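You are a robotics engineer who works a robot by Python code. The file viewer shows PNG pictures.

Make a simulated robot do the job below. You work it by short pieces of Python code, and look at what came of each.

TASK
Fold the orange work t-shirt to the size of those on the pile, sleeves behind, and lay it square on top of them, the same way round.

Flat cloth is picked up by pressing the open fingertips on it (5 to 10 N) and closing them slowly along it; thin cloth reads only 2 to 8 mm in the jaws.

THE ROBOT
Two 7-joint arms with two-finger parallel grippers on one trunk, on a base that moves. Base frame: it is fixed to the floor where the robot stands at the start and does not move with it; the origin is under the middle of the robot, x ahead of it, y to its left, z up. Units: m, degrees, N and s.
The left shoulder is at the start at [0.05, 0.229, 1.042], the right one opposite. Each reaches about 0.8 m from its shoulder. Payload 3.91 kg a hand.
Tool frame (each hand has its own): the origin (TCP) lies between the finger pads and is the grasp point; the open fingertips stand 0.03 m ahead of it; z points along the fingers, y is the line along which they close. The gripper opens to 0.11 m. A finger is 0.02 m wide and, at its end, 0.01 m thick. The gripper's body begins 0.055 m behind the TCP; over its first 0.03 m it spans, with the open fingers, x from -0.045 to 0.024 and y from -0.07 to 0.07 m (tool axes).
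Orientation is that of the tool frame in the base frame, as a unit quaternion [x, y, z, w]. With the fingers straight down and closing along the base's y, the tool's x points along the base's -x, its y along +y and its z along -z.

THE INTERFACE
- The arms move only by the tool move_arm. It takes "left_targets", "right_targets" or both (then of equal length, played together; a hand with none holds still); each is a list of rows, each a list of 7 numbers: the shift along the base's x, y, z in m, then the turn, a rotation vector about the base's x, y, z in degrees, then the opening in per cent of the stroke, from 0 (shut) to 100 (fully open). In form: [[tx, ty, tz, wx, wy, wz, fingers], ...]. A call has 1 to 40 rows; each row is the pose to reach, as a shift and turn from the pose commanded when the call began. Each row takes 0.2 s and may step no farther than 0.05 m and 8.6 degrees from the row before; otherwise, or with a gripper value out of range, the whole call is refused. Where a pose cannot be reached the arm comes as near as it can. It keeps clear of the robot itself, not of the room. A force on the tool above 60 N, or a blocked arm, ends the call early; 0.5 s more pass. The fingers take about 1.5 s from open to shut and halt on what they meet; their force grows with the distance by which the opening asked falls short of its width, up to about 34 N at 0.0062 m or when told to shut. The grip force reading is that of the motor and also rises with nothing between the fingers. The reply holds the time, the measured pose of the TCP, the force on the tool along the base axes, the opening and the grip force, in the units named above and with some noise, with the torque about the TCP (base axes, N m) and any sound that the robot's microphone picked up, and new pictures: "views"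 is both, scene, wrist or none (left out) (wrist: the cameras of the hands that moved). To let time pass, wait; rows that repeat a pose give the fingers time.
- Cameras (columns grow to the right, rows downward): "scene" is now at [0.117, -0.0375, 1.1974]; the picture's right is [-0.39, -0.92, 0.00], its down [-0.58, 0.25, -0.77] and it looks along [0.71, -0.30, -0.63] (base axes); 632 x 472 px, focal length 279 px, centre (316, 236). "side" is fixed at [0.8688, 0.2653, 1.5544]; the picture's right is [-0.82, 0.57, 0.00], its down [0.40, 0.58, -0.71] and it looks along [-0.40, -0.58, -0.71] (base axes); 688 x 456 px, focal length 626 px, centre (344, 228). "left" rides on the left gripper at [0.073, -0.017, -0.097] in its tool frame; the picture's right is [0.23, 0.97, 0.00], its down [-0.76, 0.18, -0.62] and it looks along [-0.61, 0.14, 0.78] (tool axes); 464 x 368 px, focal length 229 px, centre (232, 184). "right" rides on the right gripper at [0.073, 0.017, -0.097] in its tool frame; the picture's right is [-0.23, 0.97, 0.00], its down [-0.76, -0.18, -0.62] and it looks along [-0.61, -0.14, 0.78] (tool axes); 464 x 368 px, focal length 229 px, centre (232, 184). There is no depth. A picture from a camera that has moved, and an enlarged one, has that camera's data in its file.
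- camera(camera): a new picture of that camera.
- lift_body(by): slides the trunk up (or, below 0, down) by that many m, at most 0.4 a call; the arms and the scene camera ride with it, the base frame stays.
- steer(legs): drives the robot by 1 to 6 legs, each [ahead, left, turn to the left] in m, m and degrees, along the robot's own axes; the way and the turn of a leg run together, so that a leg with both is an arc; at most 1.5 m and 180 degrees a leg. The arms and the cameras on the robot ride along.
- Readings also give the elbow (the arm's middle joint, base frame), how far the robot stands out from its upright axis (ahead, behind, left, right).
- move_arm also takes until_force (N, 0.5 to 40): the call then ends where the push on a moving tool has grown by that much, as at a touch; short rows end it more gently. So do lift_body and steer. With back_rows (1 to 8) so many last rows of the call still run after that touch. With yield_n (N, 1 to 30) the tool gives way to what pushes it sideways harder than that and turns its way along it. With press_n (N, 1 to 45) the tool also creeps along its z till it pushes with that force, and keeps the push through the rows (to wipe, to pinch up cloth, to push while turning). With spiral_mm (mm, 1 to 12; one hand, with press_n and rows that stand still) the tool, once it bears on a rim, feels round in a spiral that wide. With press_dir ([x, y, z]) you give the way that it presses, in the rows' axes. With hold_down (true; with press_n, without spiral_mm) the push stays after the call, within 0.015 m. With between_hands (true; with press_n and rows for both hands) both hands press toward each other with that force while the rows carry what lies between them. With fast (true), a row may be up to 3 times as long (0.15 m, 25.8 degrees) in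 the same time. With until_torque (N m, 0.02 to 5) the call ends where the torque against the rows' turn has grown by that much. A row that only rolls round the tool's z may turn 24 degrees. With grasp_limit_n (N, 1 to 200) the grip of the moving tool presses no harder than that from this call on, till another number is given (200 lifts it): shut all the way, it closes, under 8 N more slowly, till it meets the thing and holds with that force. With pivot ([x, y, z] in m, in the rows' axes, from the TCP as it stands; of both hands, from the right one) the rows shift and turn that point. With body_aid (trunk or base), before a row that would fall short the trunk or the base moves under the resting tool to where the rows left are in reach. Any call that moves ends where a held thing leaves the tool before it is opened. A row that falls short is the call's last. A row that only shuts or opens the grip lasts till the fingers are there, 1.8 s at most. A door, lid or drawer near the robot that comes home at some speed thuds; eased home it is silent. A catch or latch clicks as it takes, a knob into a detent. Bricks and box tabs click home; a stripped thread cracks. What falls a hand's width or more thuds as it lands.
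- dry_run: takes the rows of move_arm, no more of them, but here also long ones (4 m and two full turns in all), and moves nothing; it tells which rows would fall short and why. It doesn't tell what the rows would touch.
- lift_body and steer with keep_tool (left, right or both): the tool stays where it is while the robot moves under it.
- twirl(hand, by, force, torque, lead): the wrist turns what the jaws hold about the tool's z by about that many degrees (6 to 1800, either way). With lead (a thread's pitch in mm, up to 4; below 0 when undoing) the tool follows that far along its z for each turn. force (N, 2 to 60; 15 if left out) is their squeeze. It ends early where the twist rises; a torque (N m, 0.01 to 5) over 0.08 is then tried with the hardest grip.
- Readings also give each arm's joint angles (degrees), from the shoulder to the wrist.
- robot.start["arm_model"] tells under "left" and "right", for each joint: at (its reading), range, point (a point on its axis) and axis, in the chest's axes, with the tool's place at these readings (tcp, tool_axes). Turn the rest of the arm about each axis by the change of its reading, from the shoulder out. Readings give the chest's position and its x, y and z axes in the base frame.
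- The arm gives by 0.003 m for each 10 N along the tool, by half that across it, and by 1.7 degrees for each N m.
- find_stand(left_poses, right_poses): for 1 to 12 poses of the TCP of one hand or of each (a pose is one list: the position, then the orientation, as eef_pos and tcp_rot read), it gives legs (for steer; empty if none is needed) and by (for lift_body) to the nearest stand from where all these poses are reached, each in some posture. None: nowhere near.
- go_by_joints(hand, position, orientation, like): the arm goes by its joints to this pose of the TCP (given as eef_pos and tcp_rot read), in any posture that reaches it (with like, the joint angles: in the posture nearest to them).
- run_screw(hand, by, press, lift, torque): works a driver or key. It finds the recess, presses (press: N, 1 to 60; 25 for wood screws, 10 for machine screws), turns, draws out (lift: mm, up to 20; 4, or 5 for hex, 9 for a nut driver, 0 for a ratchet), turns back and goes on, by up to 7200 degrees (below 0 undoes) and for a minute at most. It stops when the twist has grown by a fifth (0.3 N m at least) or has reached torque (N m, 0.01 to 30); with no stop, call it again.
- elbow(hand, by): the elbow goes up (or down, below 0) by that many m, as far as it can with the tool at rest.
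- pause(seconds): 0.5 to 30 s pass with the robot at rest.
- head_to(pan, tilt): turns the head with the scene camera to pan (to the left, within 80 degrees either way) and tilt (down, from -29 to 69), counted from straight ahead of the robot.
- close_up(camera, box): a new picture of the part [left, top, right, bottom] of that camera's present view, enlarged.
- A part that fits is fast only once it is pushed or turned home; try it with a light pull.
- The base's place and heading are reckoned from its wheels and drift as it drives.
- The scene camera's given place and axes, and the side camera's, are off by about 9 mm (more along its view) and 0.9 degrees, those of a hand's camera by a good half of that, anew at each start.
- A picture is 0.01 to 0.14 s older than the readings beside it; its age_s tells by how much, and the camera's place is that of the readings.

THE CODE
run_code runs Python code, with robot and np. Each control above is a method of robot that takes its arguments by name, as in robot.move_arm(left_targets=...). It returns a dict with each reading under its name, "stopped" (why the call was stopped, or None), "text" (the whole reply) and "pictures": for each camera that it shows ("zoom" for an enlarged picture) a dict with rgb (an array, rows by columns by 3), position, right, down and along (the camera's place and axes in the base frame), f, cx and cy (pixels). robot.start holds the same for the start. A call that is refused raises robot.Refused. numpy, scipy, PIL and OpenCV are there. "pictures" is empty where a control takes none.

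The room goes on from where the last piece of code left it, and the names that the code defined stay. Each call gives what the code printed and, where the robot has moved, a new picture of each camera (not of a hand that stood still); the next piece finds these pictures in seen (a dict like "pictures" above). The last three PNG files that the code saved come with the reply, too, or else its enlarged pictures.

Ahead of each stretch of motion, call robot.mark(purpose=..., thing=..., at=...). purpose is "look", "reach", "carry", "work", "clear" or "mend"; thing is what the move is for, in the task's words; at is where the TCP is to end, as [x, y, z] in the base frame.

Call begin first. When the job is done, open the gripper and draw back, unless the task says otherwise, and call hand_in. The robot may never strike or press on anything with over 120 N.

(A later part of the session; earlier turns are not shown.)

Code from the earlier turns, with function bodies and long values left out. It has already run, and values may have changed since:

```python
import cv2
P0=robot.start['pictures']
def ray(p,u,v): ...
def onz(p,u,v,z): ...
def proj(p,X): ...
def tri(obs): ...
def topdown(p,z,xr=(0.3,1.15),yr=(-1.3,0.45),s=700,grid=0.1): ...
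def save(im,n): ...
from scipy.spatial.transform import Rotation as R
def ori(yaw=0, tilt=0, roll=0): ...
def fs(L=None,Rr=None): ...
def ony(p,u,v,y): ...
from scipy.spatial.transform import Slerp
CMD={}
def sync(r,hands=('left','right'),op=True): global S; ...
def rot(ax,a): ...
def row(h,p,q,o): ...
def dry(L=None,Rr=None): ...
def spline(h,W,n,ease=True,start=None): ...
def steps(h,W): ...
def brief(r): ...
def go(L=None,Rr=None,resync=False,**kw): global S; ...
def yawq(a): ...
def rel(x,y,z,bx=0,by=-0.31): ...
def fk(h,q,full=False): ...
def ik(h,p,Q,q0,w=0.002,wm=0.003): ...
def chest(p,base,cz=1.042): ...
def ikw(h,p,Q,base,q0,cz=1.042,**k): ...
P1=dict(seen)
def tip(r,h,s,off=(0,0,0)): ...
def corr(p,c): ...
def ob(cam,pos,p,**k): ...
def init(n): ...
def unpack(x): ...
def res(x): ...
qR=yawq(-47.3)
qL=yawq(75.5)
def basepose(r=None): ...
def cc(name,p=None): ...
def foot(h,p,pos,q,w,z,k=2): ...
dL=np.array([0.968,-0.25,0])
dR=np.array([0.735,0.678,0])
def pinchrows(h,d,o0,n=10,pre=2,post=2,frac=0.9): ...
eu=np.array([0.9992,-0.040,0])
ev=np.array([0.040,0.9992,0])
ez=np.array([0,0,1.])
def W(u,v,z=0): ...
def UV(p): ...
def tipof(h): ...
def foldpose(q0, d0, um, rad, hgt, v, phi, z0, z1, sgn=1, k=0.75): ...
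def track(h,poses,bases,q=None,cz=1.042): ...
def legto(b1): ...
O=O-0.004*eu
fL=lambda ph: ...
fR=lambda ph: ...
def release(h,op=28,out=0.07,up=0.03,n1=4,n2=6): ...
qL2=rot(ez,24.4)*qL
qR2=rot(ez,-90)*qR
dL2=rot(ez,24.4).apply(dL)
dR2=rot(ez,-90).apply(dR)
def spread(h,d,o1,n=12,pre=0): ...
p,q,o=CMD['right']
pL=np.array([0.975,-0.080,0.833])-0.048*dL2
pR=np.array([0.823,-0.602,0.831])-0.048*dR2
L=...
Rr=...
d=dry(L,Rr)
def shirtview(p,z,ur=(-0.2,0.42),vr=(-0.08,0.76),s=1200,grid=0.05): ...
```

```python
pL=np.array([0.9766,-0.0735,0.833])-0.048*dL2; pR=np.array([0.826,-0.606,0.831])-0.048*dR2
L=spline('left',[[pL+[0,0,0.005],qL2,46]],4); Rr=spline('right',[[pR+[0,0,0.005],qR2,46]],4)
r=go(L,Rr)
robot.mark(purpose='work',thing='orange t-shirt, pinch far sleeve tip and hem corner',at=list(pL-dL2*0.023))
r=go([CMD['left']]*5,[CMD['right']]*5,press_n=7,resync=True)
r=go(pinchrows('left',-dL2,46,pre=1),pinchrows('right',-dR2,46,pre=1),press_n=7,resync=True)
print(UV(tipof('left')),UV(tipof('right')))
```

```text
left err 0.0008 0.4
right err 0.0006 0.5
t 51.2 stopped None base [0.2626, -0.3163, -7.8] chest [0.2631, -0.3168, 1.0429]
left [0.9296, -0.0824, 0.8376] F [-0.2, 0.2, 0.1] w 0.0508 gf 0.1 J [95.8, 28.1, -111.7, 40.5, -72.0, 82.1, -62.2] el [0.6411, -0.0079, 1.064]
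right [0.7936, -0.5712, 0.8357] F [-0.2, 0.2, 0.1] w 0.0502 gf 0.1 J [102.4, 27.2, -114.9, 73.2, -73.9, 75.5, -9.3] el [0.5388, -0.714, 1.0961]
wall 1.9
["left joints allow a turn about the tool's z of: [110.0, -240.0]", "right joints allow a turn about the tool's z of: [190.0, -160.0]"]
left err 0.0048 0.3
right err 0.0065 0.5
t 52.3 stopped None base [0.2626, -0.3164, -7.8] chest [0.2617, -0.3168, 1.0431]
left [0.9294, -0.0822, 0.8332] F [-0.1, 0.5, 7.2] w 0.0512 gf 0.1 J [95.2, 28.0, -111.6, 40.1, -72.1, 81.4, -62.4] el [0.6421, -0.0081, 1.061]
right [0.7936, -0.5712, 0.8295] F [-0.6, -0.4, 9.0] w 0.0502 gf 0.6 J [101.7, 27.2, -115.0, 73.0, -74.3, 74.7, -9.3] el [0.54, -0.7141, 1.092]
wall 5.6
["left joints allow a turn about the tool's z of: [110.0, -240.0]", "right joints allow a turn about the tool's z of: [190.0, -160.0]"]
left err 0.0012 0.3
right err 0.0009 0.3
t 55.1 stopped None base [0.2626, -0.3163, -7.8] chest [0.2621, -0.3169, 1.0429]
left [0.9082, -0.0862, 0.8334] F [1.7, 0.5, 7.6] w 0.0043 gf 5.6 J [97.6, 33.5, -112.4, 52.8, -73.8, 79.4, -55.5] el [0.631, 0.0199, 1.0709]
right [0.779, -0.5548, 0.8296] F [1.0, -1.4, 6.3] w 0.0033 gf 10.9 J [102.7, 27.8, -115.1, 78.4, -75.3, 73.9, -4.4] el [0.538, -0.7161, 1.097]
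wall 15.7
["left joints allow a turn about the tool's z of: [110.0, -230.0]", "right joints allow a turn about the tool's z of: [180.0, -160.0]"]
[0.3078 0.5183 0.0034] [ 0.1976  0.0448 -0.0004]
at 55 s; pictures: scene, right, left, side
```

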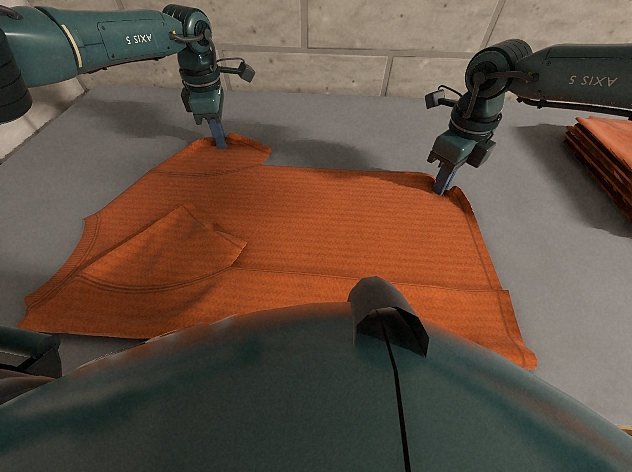

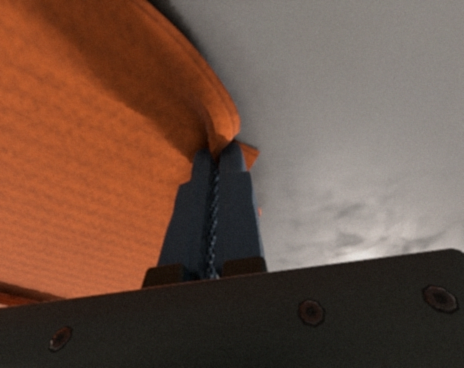

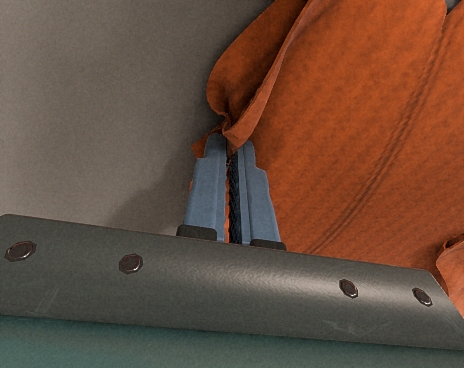

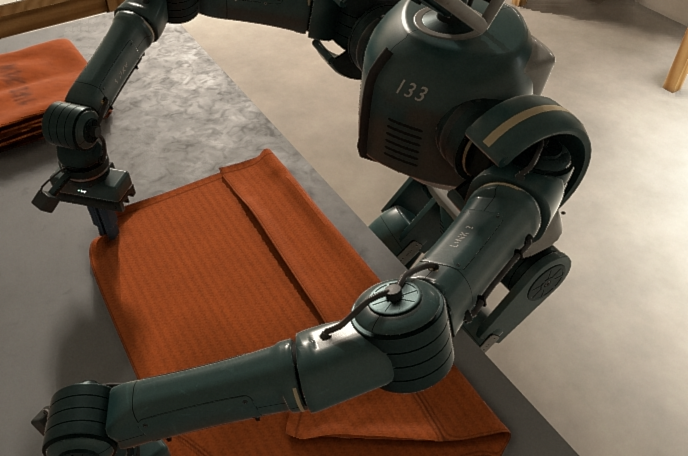

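```python
CMD['left'][2]=0;CMD['right'][2]=0
um2=0.146
def mk(kL,leanL):
    def fL2(ph):
        p,q,o=foldpose(qL2,-dL2,um2,0.166,0.140,0.518,ph,0.006,0.030,sgn=-1,k=kL)
        F=p+q.apply([0,0,0.03]); q=rot(eu,-leanL*(ph/180)**2)*q
        return [F-q.apply([0,0,0.03]),q,0]
    return fL2
fR2=lambda ph: foldpose(qR2,-dR2,um2,0.057,0.058,0.046,ph,0.004,0.021,sgn=-1)
t=np.arange(1,25)/24; phs=180*(0.5*t+0.5*(3*t*t-2*t**3))
Rr=[fR2(p) for p in phs]; print(steps('right',Rr),Rr[-1][1].apply([0,0,1]).round(2),dry(None,Rr))
for kL,leanL in ((0.85,25),(0.9,20),(0.9,0),(0.95,10)):
    f=mk(kL,leanL); L=[f(p) for p in phs]
    print(kL,leanL,steps('left',L),L[-1][1].apply([0,0,1]).round(2),dry(L))
```

```text
(np.float64(0.0093), np.float64(6.63)) [ 0.52  0.48 -0.71] every row is in reach
0.85 25 (np.float64(0.0277), np.float64(2.7)) [ 0.42 -0.48 -0.77] left hand would fall short: row 19, 20, 21, 22, 23, 24 (row 19: joint 4 at its end (1 is at the shoulder); short by 0.013 m and 1.0 degrees; the last pose is in reach with the trunk moved by 0.1 m; with body_aid the robot looks for a place from which the rows are in reach)
0.9 20 (np.float64(0.0275), np.float64(2.42)) [ 0.29 -0.4  -0.87] left hand would fall short: row 20, 21, 22, 23, 24 (row 20: joint 4 at its end (1 is at the shoulder); short by 0.005 m and 0.0 degrees; the last pose is in reach with the trunk moved by 0.1 m; with body_aid the robot looks for a place from which the rows are in reach)
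0.9 0 (np.float64(0.0275), np.float64(2.11)) [ 0.3  -0.08 -0.95] left hand would fall short: row 19, 20, 21, 22, 23, 24 (row 19: joint 4 at its end (1 is at the shoulder); short by 0.01 m and 1.0 degrees; the last pose is in reach with the trunk moved by 0.15 m; with body_aid the robot looks for a place from which the rows are in reach)
0.95 10 (np.float64(0.0273), np.float64(2.12)) [ 0.14 -0.21 -0.97] left hand would fall short: row 22, 23, 24 (row 22: joint 4 at its end (1 is at the shoulder); short by 0.009 m and 1.0 degrees; the last pose is in reach with the trunk moved by -0.1 m; with body_aid the robot looks for a place from which the rows are in reach)
at 55 s; pictures: scene, side
```

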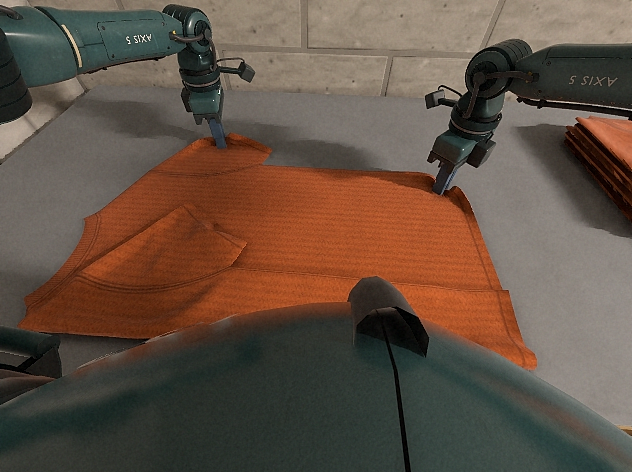

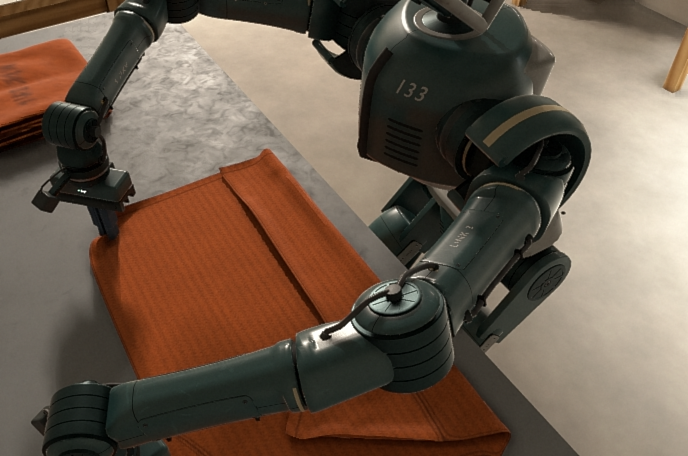

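```python
fL2=mk(0.75,0)
t=np.arange(1,15)/14; phs=95*(0.5*t+0.5*(3*t*t-2*t**3))
L=[fL2(p) for p in phs]; Rr=[fR2(p) for p in phs]
print(steps('left',L),steps('right',Rr)); d=dry(L,Rr); print(d)
b0=basepose(); b1=(0.15,-0.47,-2.3)
for h,f in (('left',fL2),('right',fR2)):
    track(h,[f(p) for p in (50,95,95,140,180)],[b0,b0,b1,b1,b1])
robot.mark(purpose='work',thing='orange t-shirt, fold far side and sleeve over the back',at=list(fL2(180)[0]))
if 'every row' in d: r=go(L,Rr)
```

```text
(np.float64(0.0237), np.float64(2.62)) (np.float64(0.0092), np.float64(5.98))
every row is in reach
left [ 0.26 -0.32 -8.04] [102.  56. -93.  87. -86.  82. -44.] 0.0 0.0 [0.24 0.47 0.04]
left [ 0.26 -0.32 -8.04] [106.  80. -88. 124. -88.  79. -37.] 0.0 0.0 [0.12 0.53 0.02]
left [ 0.15 -0.47 -2.3 ] [105.  67. -94.  80. -80.  75. -75.] 0.0 0.0 [0.19 0.51 0.04]
left [ 0.15 -0.47 -2.3 ] [103.  95. -95. 114. -87.  61. -77.] 0.0 0.0 [ 0.04  0.54 -0.  ]
left [ 0.15 -0.47 -2.3 ] [  88.  107. -100.  127. -107.   36.  -76.] 0.0 0.0 [-0.02  0.53 -0.  ]
right [ 0.26 -0.32 -8.04] [  99.   54. -104.  101.  -78.   50.  -19.] 0.0 0.0 [ 0.25 -0.47  0.03]
right [ 0.26 -0.32 -8.04] [ 83.  68. -90. 109. -66.  41. -62.] 0.0 0.0 [ 0.19 -0.51 -0.02]
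right [ 0.15 -0.47 -2.3 ] [ 84.  43. -89.  94. -83.  38. -39.] 0.0 0.0 [ 0.29 -0.43 -0.02]
right [ 0.15 -0.47 -2.3 ] [ 83.  47. -91. 103. -87.  35. -66.] 0.0 0.0 [ 0.27 -0.44 -0.03]
right [ 0.15 -0.47 -2.3 ] [  88.   45. -100.  112. -121.   40.  -54.] 0.0 0.0 [ 0.28 -0.43 -0.01]
left err 0.0046 0.6
right err 0.0045 0.6
t 58.5 stopped None base [0.2626, -0.3164, -7.8] chest [0.2631, -0.3169, 1.0429]
left [0.7195, -0.0735, 0.9625] F [0.4, 0.3, -0.3] w 0.004 gf 5.0 J [122.1, 79.2, -106.1, 124.2, -87.3, 75.7, -37.3] el [0.454, 0.191, 1.079]
right [0.7101, -0.5707, 0.873] F [-2.1, 1.1, -1.5] w 0.0033 gf 9.9 J [88.3, 67.4, -96.6, 109.7, -64.3, 39.0, -63.1] el [0.3779, -0.8461, 1.0362]
wall 20.6
["left joints allow a turn about the tool's z of: [130.0, -210.0]", "right joints allow a turn about the tool's z of: [260.0, -110.0]"]
at 59 s; pictures: scene, right, left, side
```

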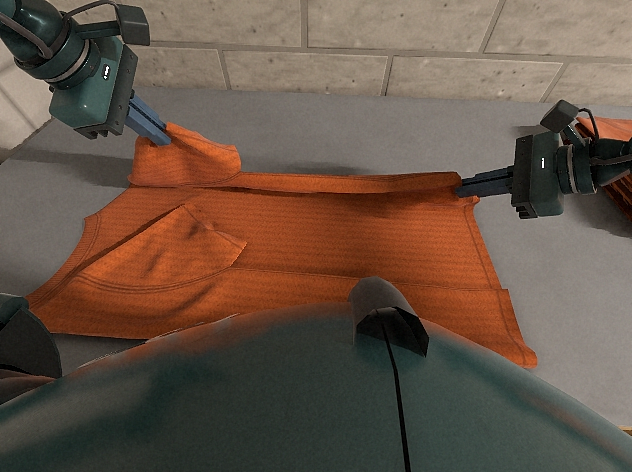

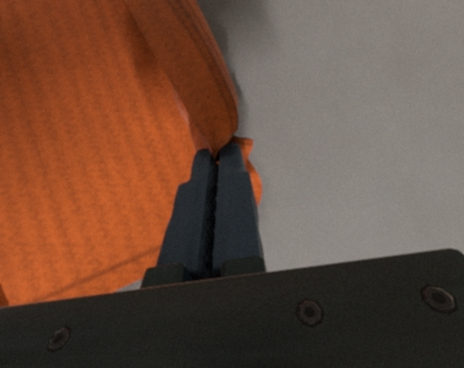

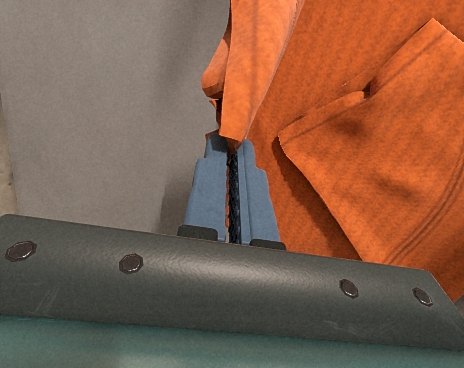

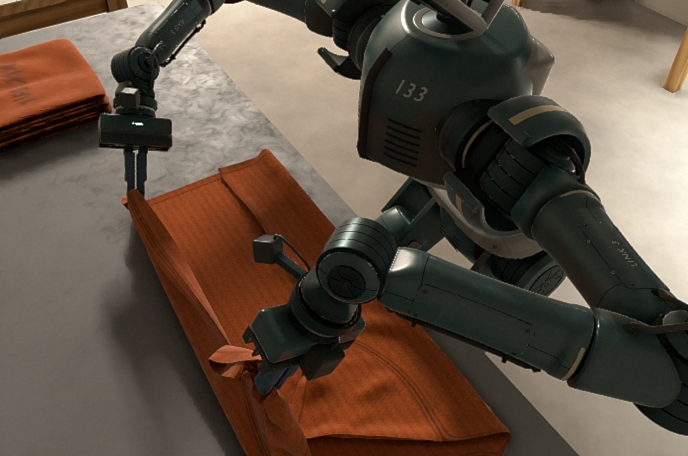

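```python
leg=legto((0.135,-0.465,-2.3)); print(leg)
r=robot.steer(legs=[leg],keep_tool='both'); S=r; brief(r); print(basepose())
sync(S,op=False)
print(UV(tipof('left')),UV(tipof('right')))
```

```text
[-0.1142865147866665, -0.15910328151042813, 5.7361111721562255]
t 64.5 stopped None base [0.1413, -0.4642, -2.3] chest [0.1364, -0.4651, 1.0422]
left [0.7216, -0.0741, 0.9626] F [-0.1, 1.1, -0.3] w 0.004 gf 4.9 J [112.4, 63.3, -106.0, 76.7, -74.9, 70.4, -76.7] el [0.3539, 0.0239, 1.0961]
right [0.7115, -0.5713, 0.873] F [-2.4, 0.8, -1.4] w 0.0033 gf 10.6 J [91.2, 41.1, -100.1, 89.9, -72.3, 32.7, -45.9] el [0.4162, -0.8949, 1.044]
(0.1364, -0.4651, -2.384274294933034)
[0.1328 0.5171 0.1358] [0.1419 0.0457 0.0536]
at 65 s; pictures: scene, side
```

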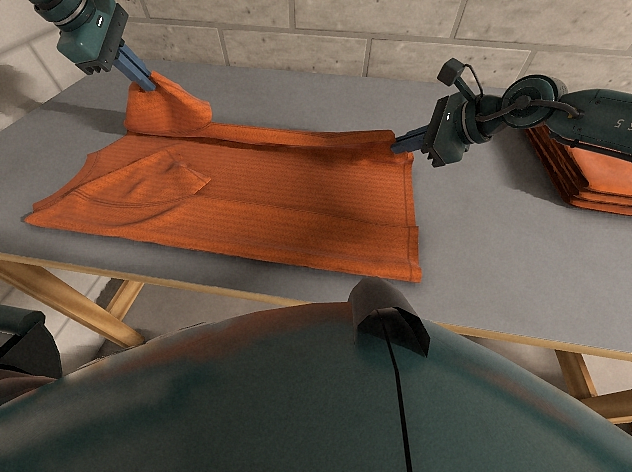

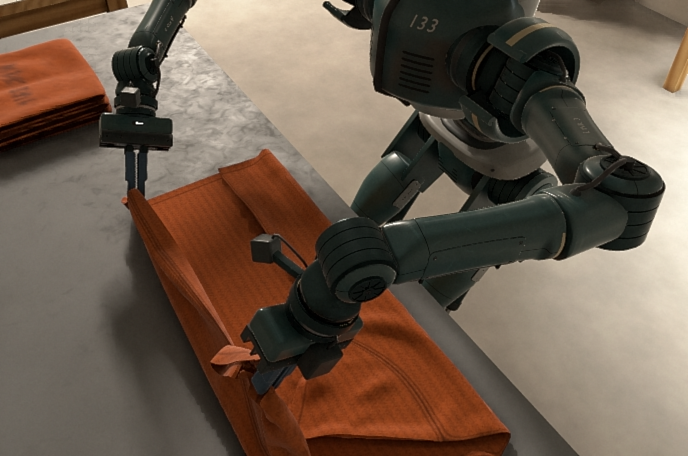

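```python
t=np.arange(1,13)/12; phs=95+85*(0.5*t+0.5*(3*t*t-2*t**3))
L=[fL2(p) for p in phs]; Rr=[fR2(p) for p in phs]
print(steps('left',L),steps('right',Rr)); d=dry(L,Rr); print(d)
if 'every row' in d: r=go(L,Rr)
def snap(*n): 
    return [cc(k,robot.camera(camera=k)['pictures'][k]) for k in n]
a,b=snap('scene','side')
save(np.vstack([shirtview(a,0.808,ur=(-0.2,0.25)),shirtview(b,0.808,ur=(-0.2,0.25))]),'c.png')
```

```text
(np.float64(0.0233), np.float64(2.73)) (np.float64(0.0074), np.float64(6.24))
every row is in reach
left err 0.0003 0.1
right err 0.0003 0.2
t 68.9 stopped None base [0.1414, -0.4642, -2.3] chest [0.1367, -0.465, 1.0423]
left [0.5604, -0.0682, 0.851] F [-0.1, 0.5, 0.0] w 0.004 gf 4.7 J [108.7, 105.7, -117.2, 125.4, -109.2, 41.2, -76.0] el [0.148, 0.0669, 1.012]
right [0.6554, -0.5637, 0.8423] F [-3.0, 0.7, -0.8] w 0.0033 gf 9.6 J [92.7, 43.7, -105.5, 109.0, -117.7, 35.8, -54.7] el [0.4059, -0.905, 1.0481]
wall 15.7
["left joints allow a turn about the tool's z of: [100.0, -270.0]", "right joints allow a turn about the tool's z of: [290.0, -170.0]"]
at 69 s; pictures: scene, right, left, side, c.png
```

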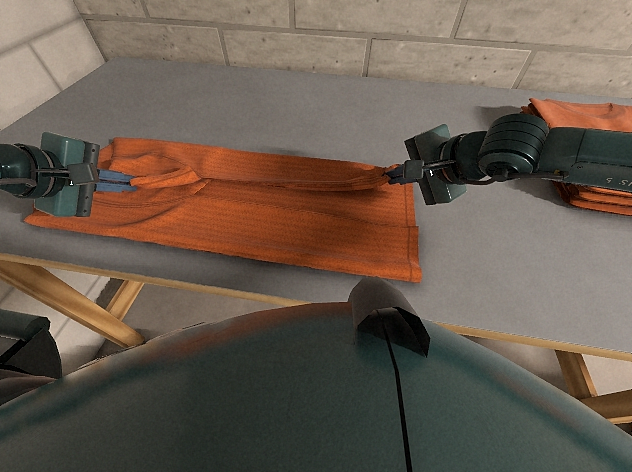

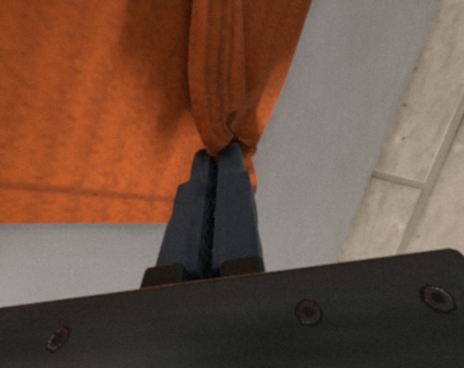

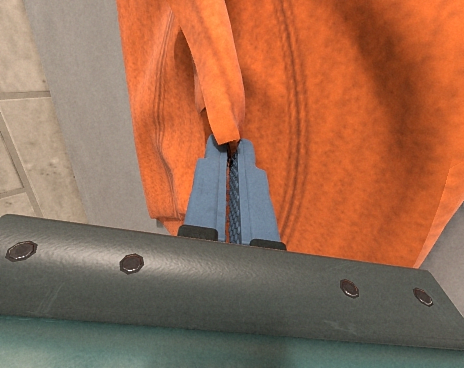

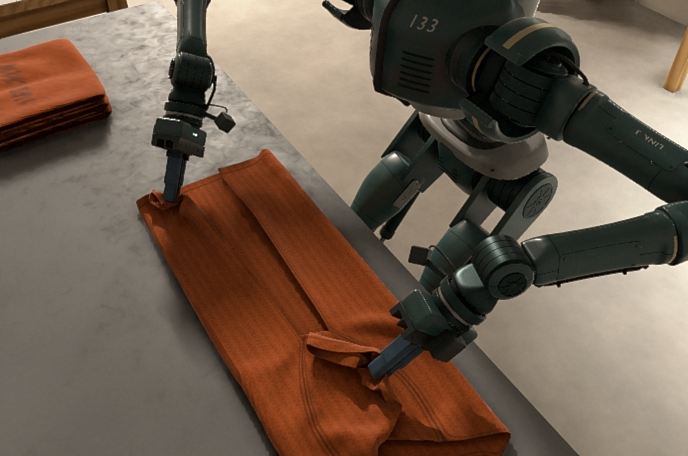

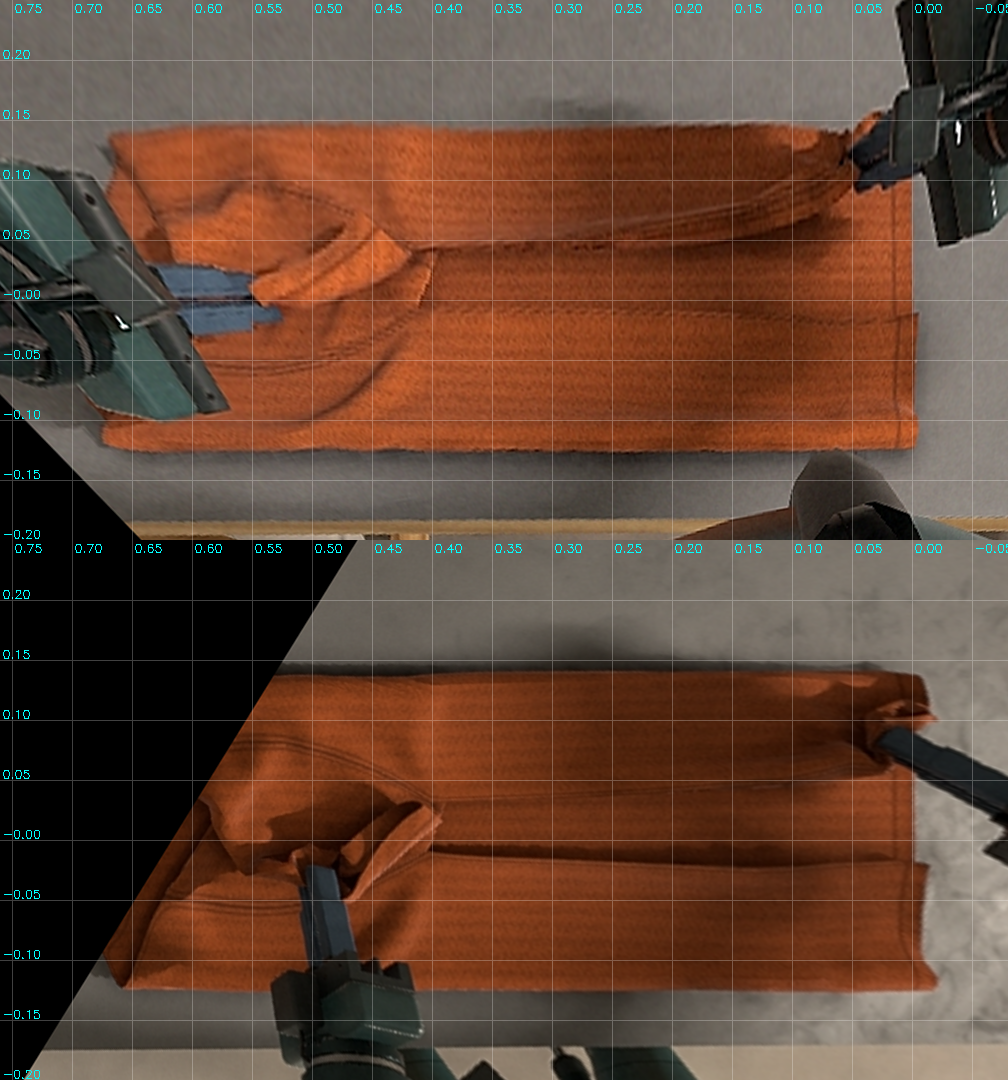

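```python
def relhover(h,qh,ph,n=9):
    Wp=release(h,out=0.04,up=0.02,n1=4,n2=3)
    Wp=[[w[0],w[1],min(w[2],28)] for w in Wp]
    e=Wp[-1]; mid=[(e[0]+ph)/2+ez*0.015,Slerp([0,1],R.concatenate([e[1],qh]))(0.5),20]
    return Wp+spline(h,[mid,[ph,qh,2]],n,start=e,ease=False)
oL=-dL; oR=-dR
qLs=rot(np.cross(ez,oL),-1)*qL; qRs=rot(np.cross(ez,oR),-1)*qR
L=relhover('left',qLs,W(0.010,0.505,0.085)); Rr=relhover('right',qRs,W(0.105,0.068,0.08))
print(steps('left',L),steps('right',Rr)); d=dry(L,Rr); print(d)
robot.mark(purpose='clear',thing='orange t-shirt, far flap',at=list(L[-1][0]))
if 'every row' in d: r=go(L,Rr)
```

```text
(np.float64(0.0174), np.float64(5.11)) (np.float64(0.0174), np.float64(5.11))
every row is in reach
left err 0.0009 0.1
right err 0.0006 0.2
t 74.5 stopped None base [0.1414, -0.4642, -2.3] chest [0.1368, -0.4649, 1.0425]
left [0.6109, -0.088, 0.8845] F [0.4, 0.5, 0.3] w 0.0017 gf 0.0 J [107.2, 67.4, -106.5, 94.1, -83.2, 90.0, -76.5] el [0.3398, 0.035, 1.077]
right [0.688, -0.5278, 0.8796] F [-0.1, 0.1, -0.1] w 0.0086 gf 0.0 J [101.5, 9.0, -105.5, 62.7, -73.3, 84.4, -84.0] el [0.4801, -0.7381, 1.0989]
wall 12.2
["left joints allow a turn about the tool's z of: [90.0, -250.0]", "right joints allow a turn about the tool's z of: [270.0, -90.0]"]
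at 75 s; pictures: scene, right, left, side
```

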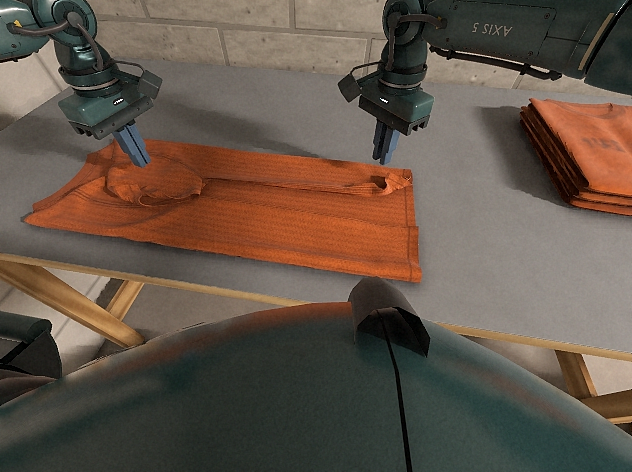

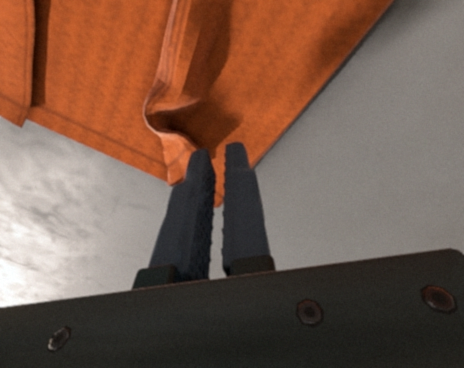

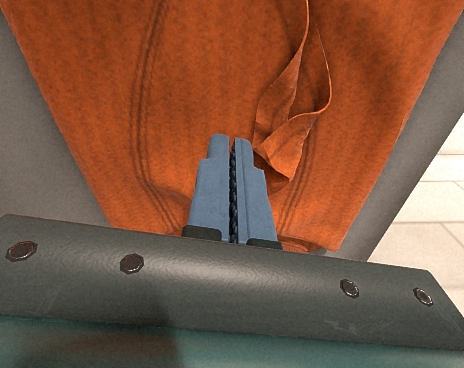

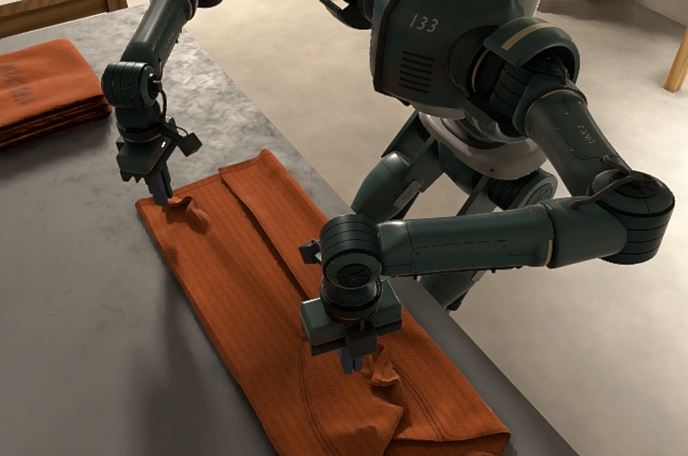

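```python
Za1=robot.close_up(camera='scene',box=[340,140,430,215])['pictures']['zoom']
Za2=robot.close_up(camera='side',box=[125,170,245,260])['pictures']['zoom']
Za3=robot.close_up(camera='scene',box=[80,130,230,230])['pictures']['zoom']
```

```text
at 75 s; pictures: 151_zoom.png, 152_zoom.png, 153_zoom.png
```

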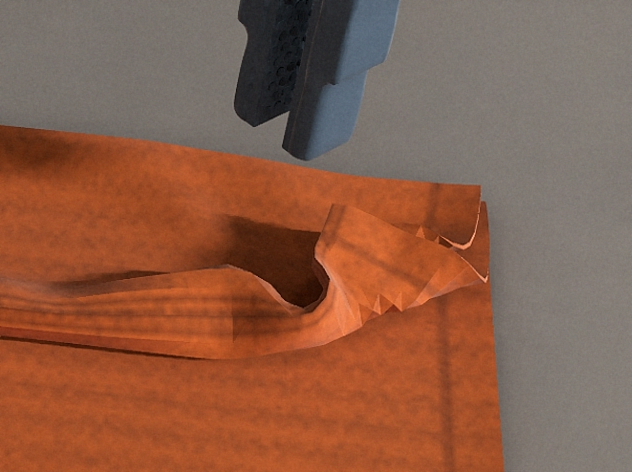

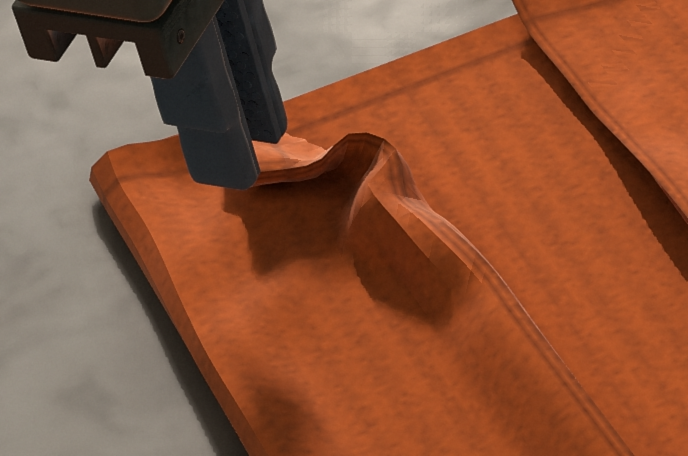

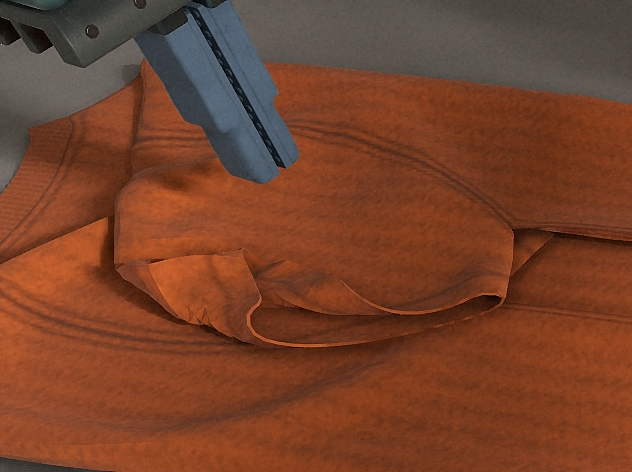

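```python
for z in (0.815,0.825,0.835):
    X=onz(cc('scene',Za1),332,204,z); Y=onz(cc('scene',Za3),242,249,z)
    print(z,'hem',UV(X),proj(cc('right'),X).round(),proj(cc('side',Za2),X).round(),'sl',UV(Y),proj(cc('left'),Y).round(),proj(cc('side'),Y).round())
print(UV(onz(cc('scene',Za1),487,280,0.806)),UV(onz(cc('scene',Za1),300,305,0.82)))
```

```text
0.815 hem [0.117  0.0517 0.015 ] [223. 157.] [207. 224.] sl [-0.0019  0.5264  0.015 ] [244. 150.] [372. 396.]
0.825 hem [0.1044 0.0537 0.025 ] [209. 154.] [240. 192.] sl [-0.0114  0.5154  0.025 ] [258. 144.] [374. 382.]
0.835 hem [0.0917 0.0556 0.035 ] [192. 151.] [272. 159.] sl [-0.0208  0.5044  0.035 ] [274. 136.] [375. 368.]
[0.1    0.0011 0.006 ] [0.0619 0.0616 0.02  ]
at 75 s; pictures: none, as the robot has not moved
```

```python
robot.mark(purpose='work',thing='orange t-shirt, stroke far sleeve tip and hem corner flat',at=list(W(-0.04,0.52,0.038)))
L=spline('left',[[W(0.013,0.511,0.065),qLs,2],[W(0.013,0.511,0.043),qLs,2]],5)
Rr=spline('right',[[W(0.116,0.074,0.065),qRs,2],[W(0.116,0.074,0.037),qRs,2]],5)
r=go(L,Rr)
r=go([CMD['left']]*4,[CMD['right']]*4,press_n=3,resync=True)
r=go(spread('left',oL,96),spread('right',oR,96),press_n=3,resync=True)
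```

```text
left err 0.0005 0.2
right err 0.0004 0.2
t 76.6 stopped None base [0.1414, -0.4642, -2.3] chest [0.1367, -0.465, 1.0425]
left [0.6138, -0.0815, 0.8429] F [0.4, 0.5, 0.6] w 0.0017 gf 0.1 J [102.3, 67.5, -107.6, 93.0, -85.4, 84.5, -77.6] el [0.3419, 0.0349, 1.0649]
right [0.6991, -0.5223, 0.8372] F [-0.2, 0.3, 0.1] w 0.0013 gf 0.0 J [96.8, 6.3, -106.9, 57.9, -75.4, 81.3, -85.9] el [0.485, -0.7231, 1.0728]
wall 2.4
["left joints allow a turn about the tool's z of: [90.0, -250.0]", "right joints allow a turn about the tool's z of: [270.0, -80.0]"]
left err 0.004 0.1
right err 0.0038 0.2
t 77.7 stopped None base [0.1414, -0.4642, -2.3] chest [0.1366, -0.465, 1.0425]
left [0.6137, -0.0815, 0.839] F [0.2, 0.6, 0.8] w 0.0017 gf 0.1 J [101.8, 67.5, -107.7, 93.0, -85.6, 83.9, -77.6] el [0.342, 0.0348, 1.064]
right [0.6988, -0.5224, 0.8332] F [-0.5, 0.3, 1.7] w 0.0013 gf 0.1 J [96.4, 6.3, -107.0, 57.9, -75.7, 80.8, -85.9] el [0.4849, -0.7228, 1.0711]
wall 5.2
["left joints allow a turn about the tool's z of: [90.0, -250.0]", "right joints allow a turn about the tool's z of: [270.0, -80.0]"]
left err 0.0016 0.3
right err 0.0016 0.6
t 80.6 stopped None base [0.1414, -0.4642, -2.3] chest [0.1366, -0.465, 1.0425]
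left [0.5639, -0.0684, 0.8383] F [1.4, 0.1, 2.6] w 0.1053 gf 0.1 J [102.5, 77.2, -107.1, 103.8, -88.1, 85.5, -76.3] el [0.2949, 0.0559, 1.056]
right [0.6612, -0.5577, 0.8325] F [0.6, 1.5, 2.7] w 0.1056 gf 0.1 J [99.0, 17.2, -108.0, 76.1, -77.8, 78.0, -78.8] el [0.473, -0.7811, 1.083]
wall 18.8
["left joints allow a turn about the tool's z of: [90.0, -240.0]", "right joints allow a turn about the tool's z of: [260.0, -90.0]"]
at 81 s; pictures: scene, right, left, side
```

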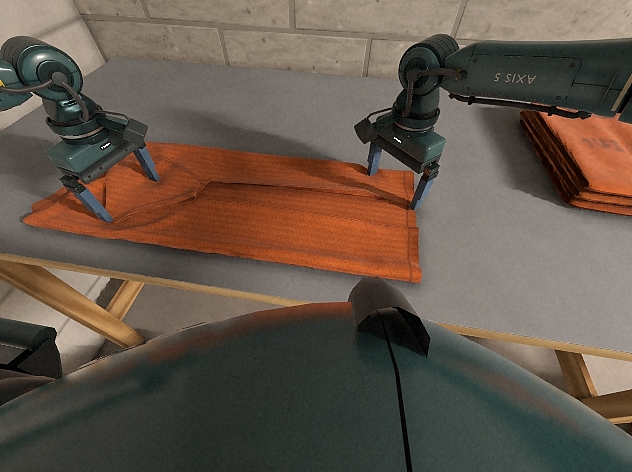

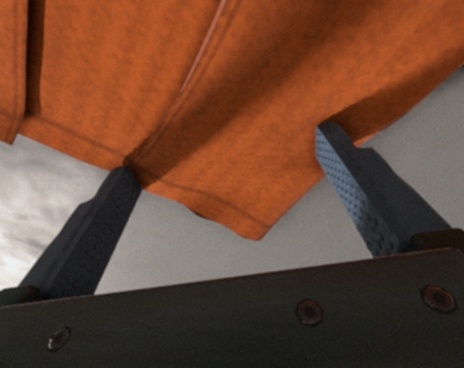

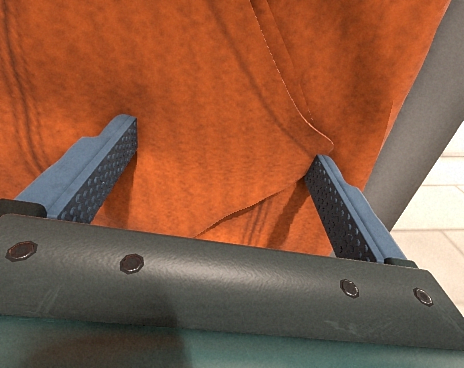

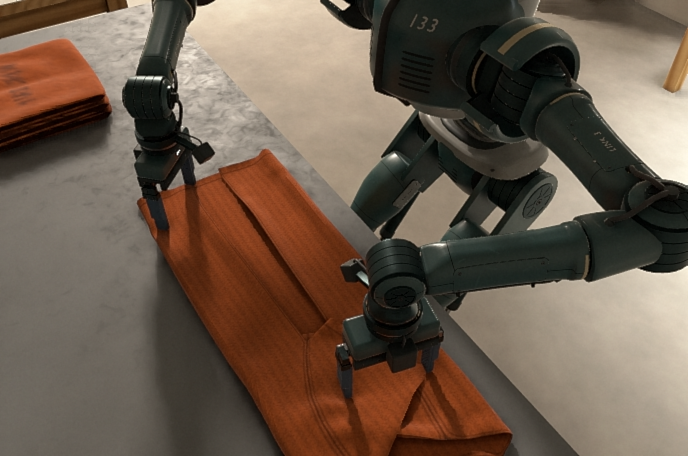

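```python
print('wall/floor',[onz(cc('left',P0['left']),u,v,0).round(2) for u,v in [(310,48),(326,5)]],[onz(cc('left',P1['left']),u,v,0).round(2) for u,v in [(374,55),(408,3)]])
def segd(a,b,c,d):
    t=np.linspace(0,1,15)[:,None]; A=a+(b-a)*t; B=c+(d-c)*t
    return np.min(np.linalg.norm(A[:,None]-B[None],axis=-1))
def world(P,b,cz=1.042): return rot(ez,b[2]).apply(P)+[b[0],b[1],cz]
def both(seq,qs=None,cz=1.042):
    qs=qs or {h:S[h+'_joint angles'] for h in ('left','right')}
    for name,b,Lp,Rp in seq:
        G={}; out=name+' '
        for h,p in (('left',Lp),('right',Rp)):
            r=ikw(h,p[0],p[1],b,qs[h],cz=cz); qs[h]=r[0]; T,A,pts=fk(h,r[0],True)
            G[h]=[pts[1],pts[3],pts[5],T-A[:,2]*0.06]
            out+='%s %s e%.3f el%s | '%(h[0],r[0].astype(int).tolist(),r[1],world(pts[3],b,cz).round(2).tolist())
        dm=min(segd(G['left'][i],G['left'][i+1],G['right'][j],G['right'][j+1]) for i in range(3) for j in range(3))
        dc=min(segd(G[h][i],G[h][i+1],np.array([0.03,0,-0.07]),np.array([0.03,0,0.05])) for h in G for i in (1,2))
        print(out,'arms %.3f chest %.3f'%(dm,dc))
    return qs
uc=0.007
def hq(h,tilt,lean=0):
    q=yawq(177.7) if h=='left' else yawq(-2.3)
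    s=1 if h=='left' else -1
    return rot(eu,-tilt)*rot(ev,s*lean)*q
def hp(h,v,z,tilt,lean=0,du=0.088):
    q=hq(h,tilt,lean); s=1 if h=='left' else -1
    return [W(uc+s*du,v,z)-q.apply([0,0,0.03]),q,0]
print(hq('left',45,0).apply([0,0,1]),hq('left',0,10).apply([0,0,1]))
def pair(v,z,t,l=0): return hp('left',v,z,t,l),hp('right',v,z,t,l)
bA=(0.15,-0.47,-25); bB=(0.15,-0.17,-25); bC=(0.15,-0.36,-25)
both([('hover',bA,*pair(0.04,0.05,0)),('pinch',bA,*pair(0.04,0.004,0)),('pull',bA,*pair(-0.09,0.2,20)),('ride',bB,*pair(0.21,0.2,20)),('down',bB,*pair(0.36,0.03,45)),('stroke',bB,*pair(0.36,0.01,0)),('pick',bC,*pair(0.11,0.01,0))])
```

```text
wall/floor [array([0.47, 0.46, 0.  ]), array([0.31, 0.45, 0.  ])] [array([0.46, 0.44, 0.  ]), array([0.26, 0.47, 0.  ])]
[-0.02828426 -0.70654087 -0.70710678] [-0.1735092   0.00694592 -0.98480775]
hover l [118, 25, -127, 86, -62, 70, 71] e0.000 el[0.58, -0.29, 1.17] | r [101, 2, -96, 98, -80, 83, -108] e0.000 el[0.38, -0.82, 1.1] |  arms 0.167 chest 0.321
pinch l [111, 26, -124, 87, -68, 68, 73] e0.000 el[0.59, -0.29, 1.13] | r [95, 2, -98, 98, -86, 82, -107] e0.000 el[0.38, -0.82, 1.07] |  arms 0.165 chest 0.324
pull l [117, 17, -104, 68, -58, 76, 70] e0.000 el[0.57, -0.33, 1.17] | r [126, 10, -100, 95, -66, 102, -124] e0.000 el[0.31, -0.84, 1.22] |  arms 0.157 chest 0.345
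ride l [116, 17, -104, 64, -58, 77, 68] e0.000 el[0.57, -0.03, 1.17] | r [126, 9, -101, 92, -66, 102, -126] e0.000 el[0.31, -0.53, 1.22] |  arms 0.163 chest 0.352
down l [95, 60, -107, 101, -60, 40, 47] e0.000 el[0.56, 0.18, 1.05] | r [95, -22, -101, 79, -94, 114, -105] e0.025 el[0.41, -0.39, 1.06] |  arms 0.186 chest 0.288
stroke l [105, 32, -114, 87, -76, 75, 73] e0.000 el[0.6, 0.04, 1.1] | r [91, -2, -93, 93, -89, 87, -108] e0.000 el[0.39, -0.5, 1.05] |  arms 0.163 chest 0.325
pick l [99, 23, -107, 79, -79, 79, 76] e0.000 el[0.6, -0.2, 1.08] | r [92, 9, -94, 101, -89, 86, -111] e0.000 el[0.37, -0.75, 1.05] |  arms 0.165 chest 0.338
at 81 s; pictures: none, as the robot has not moved
```

```python
def xf(w,bfrom,bto):
    Rz=rot(ez,bto[2]-bfrom[2]); p=np.array(w[0])-[bfrom[0],bfrom[1],0]
    return [Rz.apply(p)+[bto[0],bto[1],0],Rz*w[1],w[2]]
b0=basepose(); bA=(0.15,-0.47,-25)
HL,HR=pair(0.043,0.06,0); HL[2]=HR[2]=52
eL=xf(HL,bA,b0); eR=xf(HR,bA,b0)
def via(h,e,n,lift=0.04,top=0.03):
    p,q,o=CMD[h]; mid=[(p+e[0])/2,Slerp([0,1],R.concatenate([q,e[1]]))(0.5),(o+e[2])/2]; mid[0][2]=max(p[2]+lift,e[0][2])+top
    return spline(h,[[p+ez*lift,q,o],mid,e],n)
L=via('left',eL,22); Rr=via('right',eR,22)
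print(steps('left',L),steps('right',Rr)); d=dry(L,Rr); print(d)
print('min tcp dist',min(np.linalg.norm(a[0]-b[0]) for a,b in zip(L,Rr)))
robot.mark(purpose='reach',thing='orange t-shirt, hem of the folded strip',at=list(HL[0]))
if 'every row' in d:
    r=go(L,Rr)
    r=robot.steer(legs=[legto(bA)]); sync(r,op=False); brief(r); print(basepose())
```

```text
(np.float64(0.0238), np.float64(7.48)) (np.float64(0.0194), np.float64(4.23))
every row is in reach
min tcp dist 0.17252886493911485
left err 0.0007 0.1
right err 0.0011 0.7
t 85.4 stopped None base [0.1414, -0.4642, -2.3] chest [0.1367, -0.4649, 1.0418]
left [0.6542, -0.3387, 0.8894] F [0.8, 0.6, 0.4] w 0.0584 gf 0.1 J [104.9, 31.6, -104.9, 87.0, -77.0, 83.7, 75.9] el [0.4681, -0.1029, 1.1068]
right [0.4889, -0.3998, 0.8891] F [0.0, 0.2, -0.1] w 0.0584 gf 0.1 J [104.1, 1.4, -96.6, 97.5, -76.9, 82.8, -108.5] el [0.4791, -0.696, 1.115]
wall 4.8
["left joints allow a turn about the tool's z of: [250.0, -100.0]", "right joints allow a turn about the tool's z of: [310.0, -60.0]"]
t 86.8 stopped None base [0.1502, -0.472, -24.6] chest [0.1497, -0.47, 1.0417]
left [0.6759, -0.5503, 0.8889] F [0.5, -0.1, 0.5] w 0.0584 gf 0.0 J [104.8, 31.5, -104.9, 87.0, -77.0, 83.7, 75.8] el [0.5938, -0.2623, 1.1069]
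right [0.5001, -0.5442, 0.889] F [0.0, 0.2, -0.1] w 0.0584 gf 0.0 J [104.1, 1.5, -96.6, 97.6, -76.9, 82.8, -108.5] el [0.3781, -0.8142, 1.1151]
(0.1497, -0.47, -24.771138908025947)
at 87 s; pictures: scene, right, left, side
```

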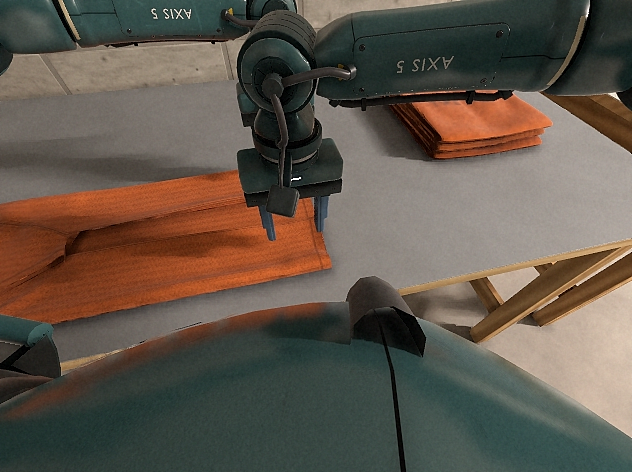

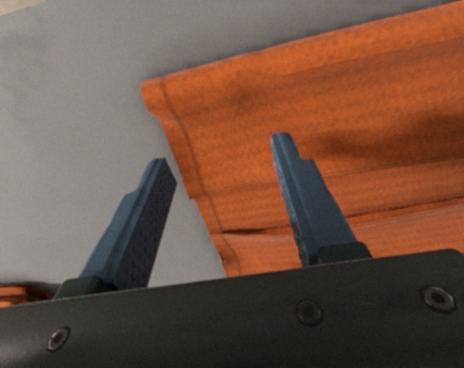

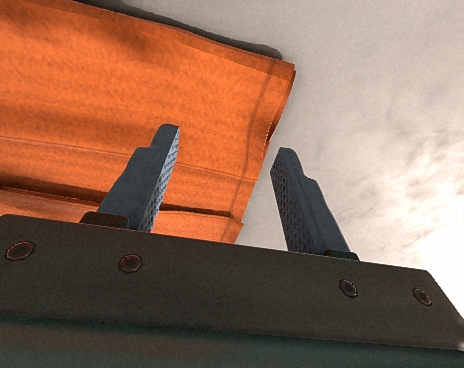

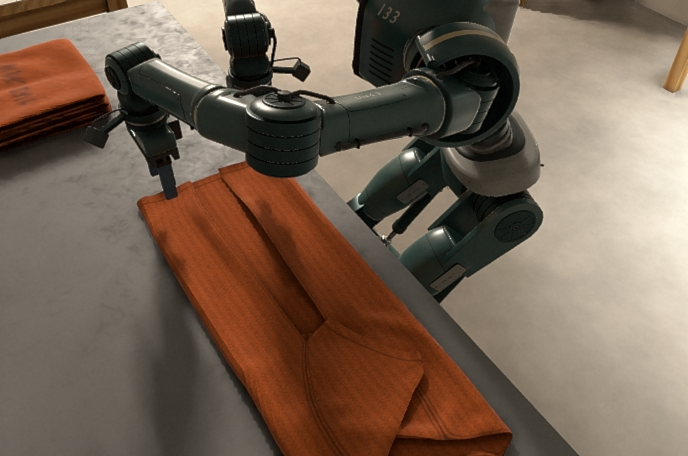

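```python
PL,PR=pair(0.043,0.006,0)
save(foot('left',cc('left'),PL[0],PL[1],0.058,0.806),'a.png');save(foot('right',cc('right'),PR[0],PR[1],0.058,0.806),'b.png')
save(np.vstack([shirtview(cc(k),0.806,ur=(-0.17,0.18),vr=(-0.08,0.72),s=1100) for k in ('left','right','side')]),'c.png')
```

```text
at 87 s; pictures: a.png, b.png, c.png
```

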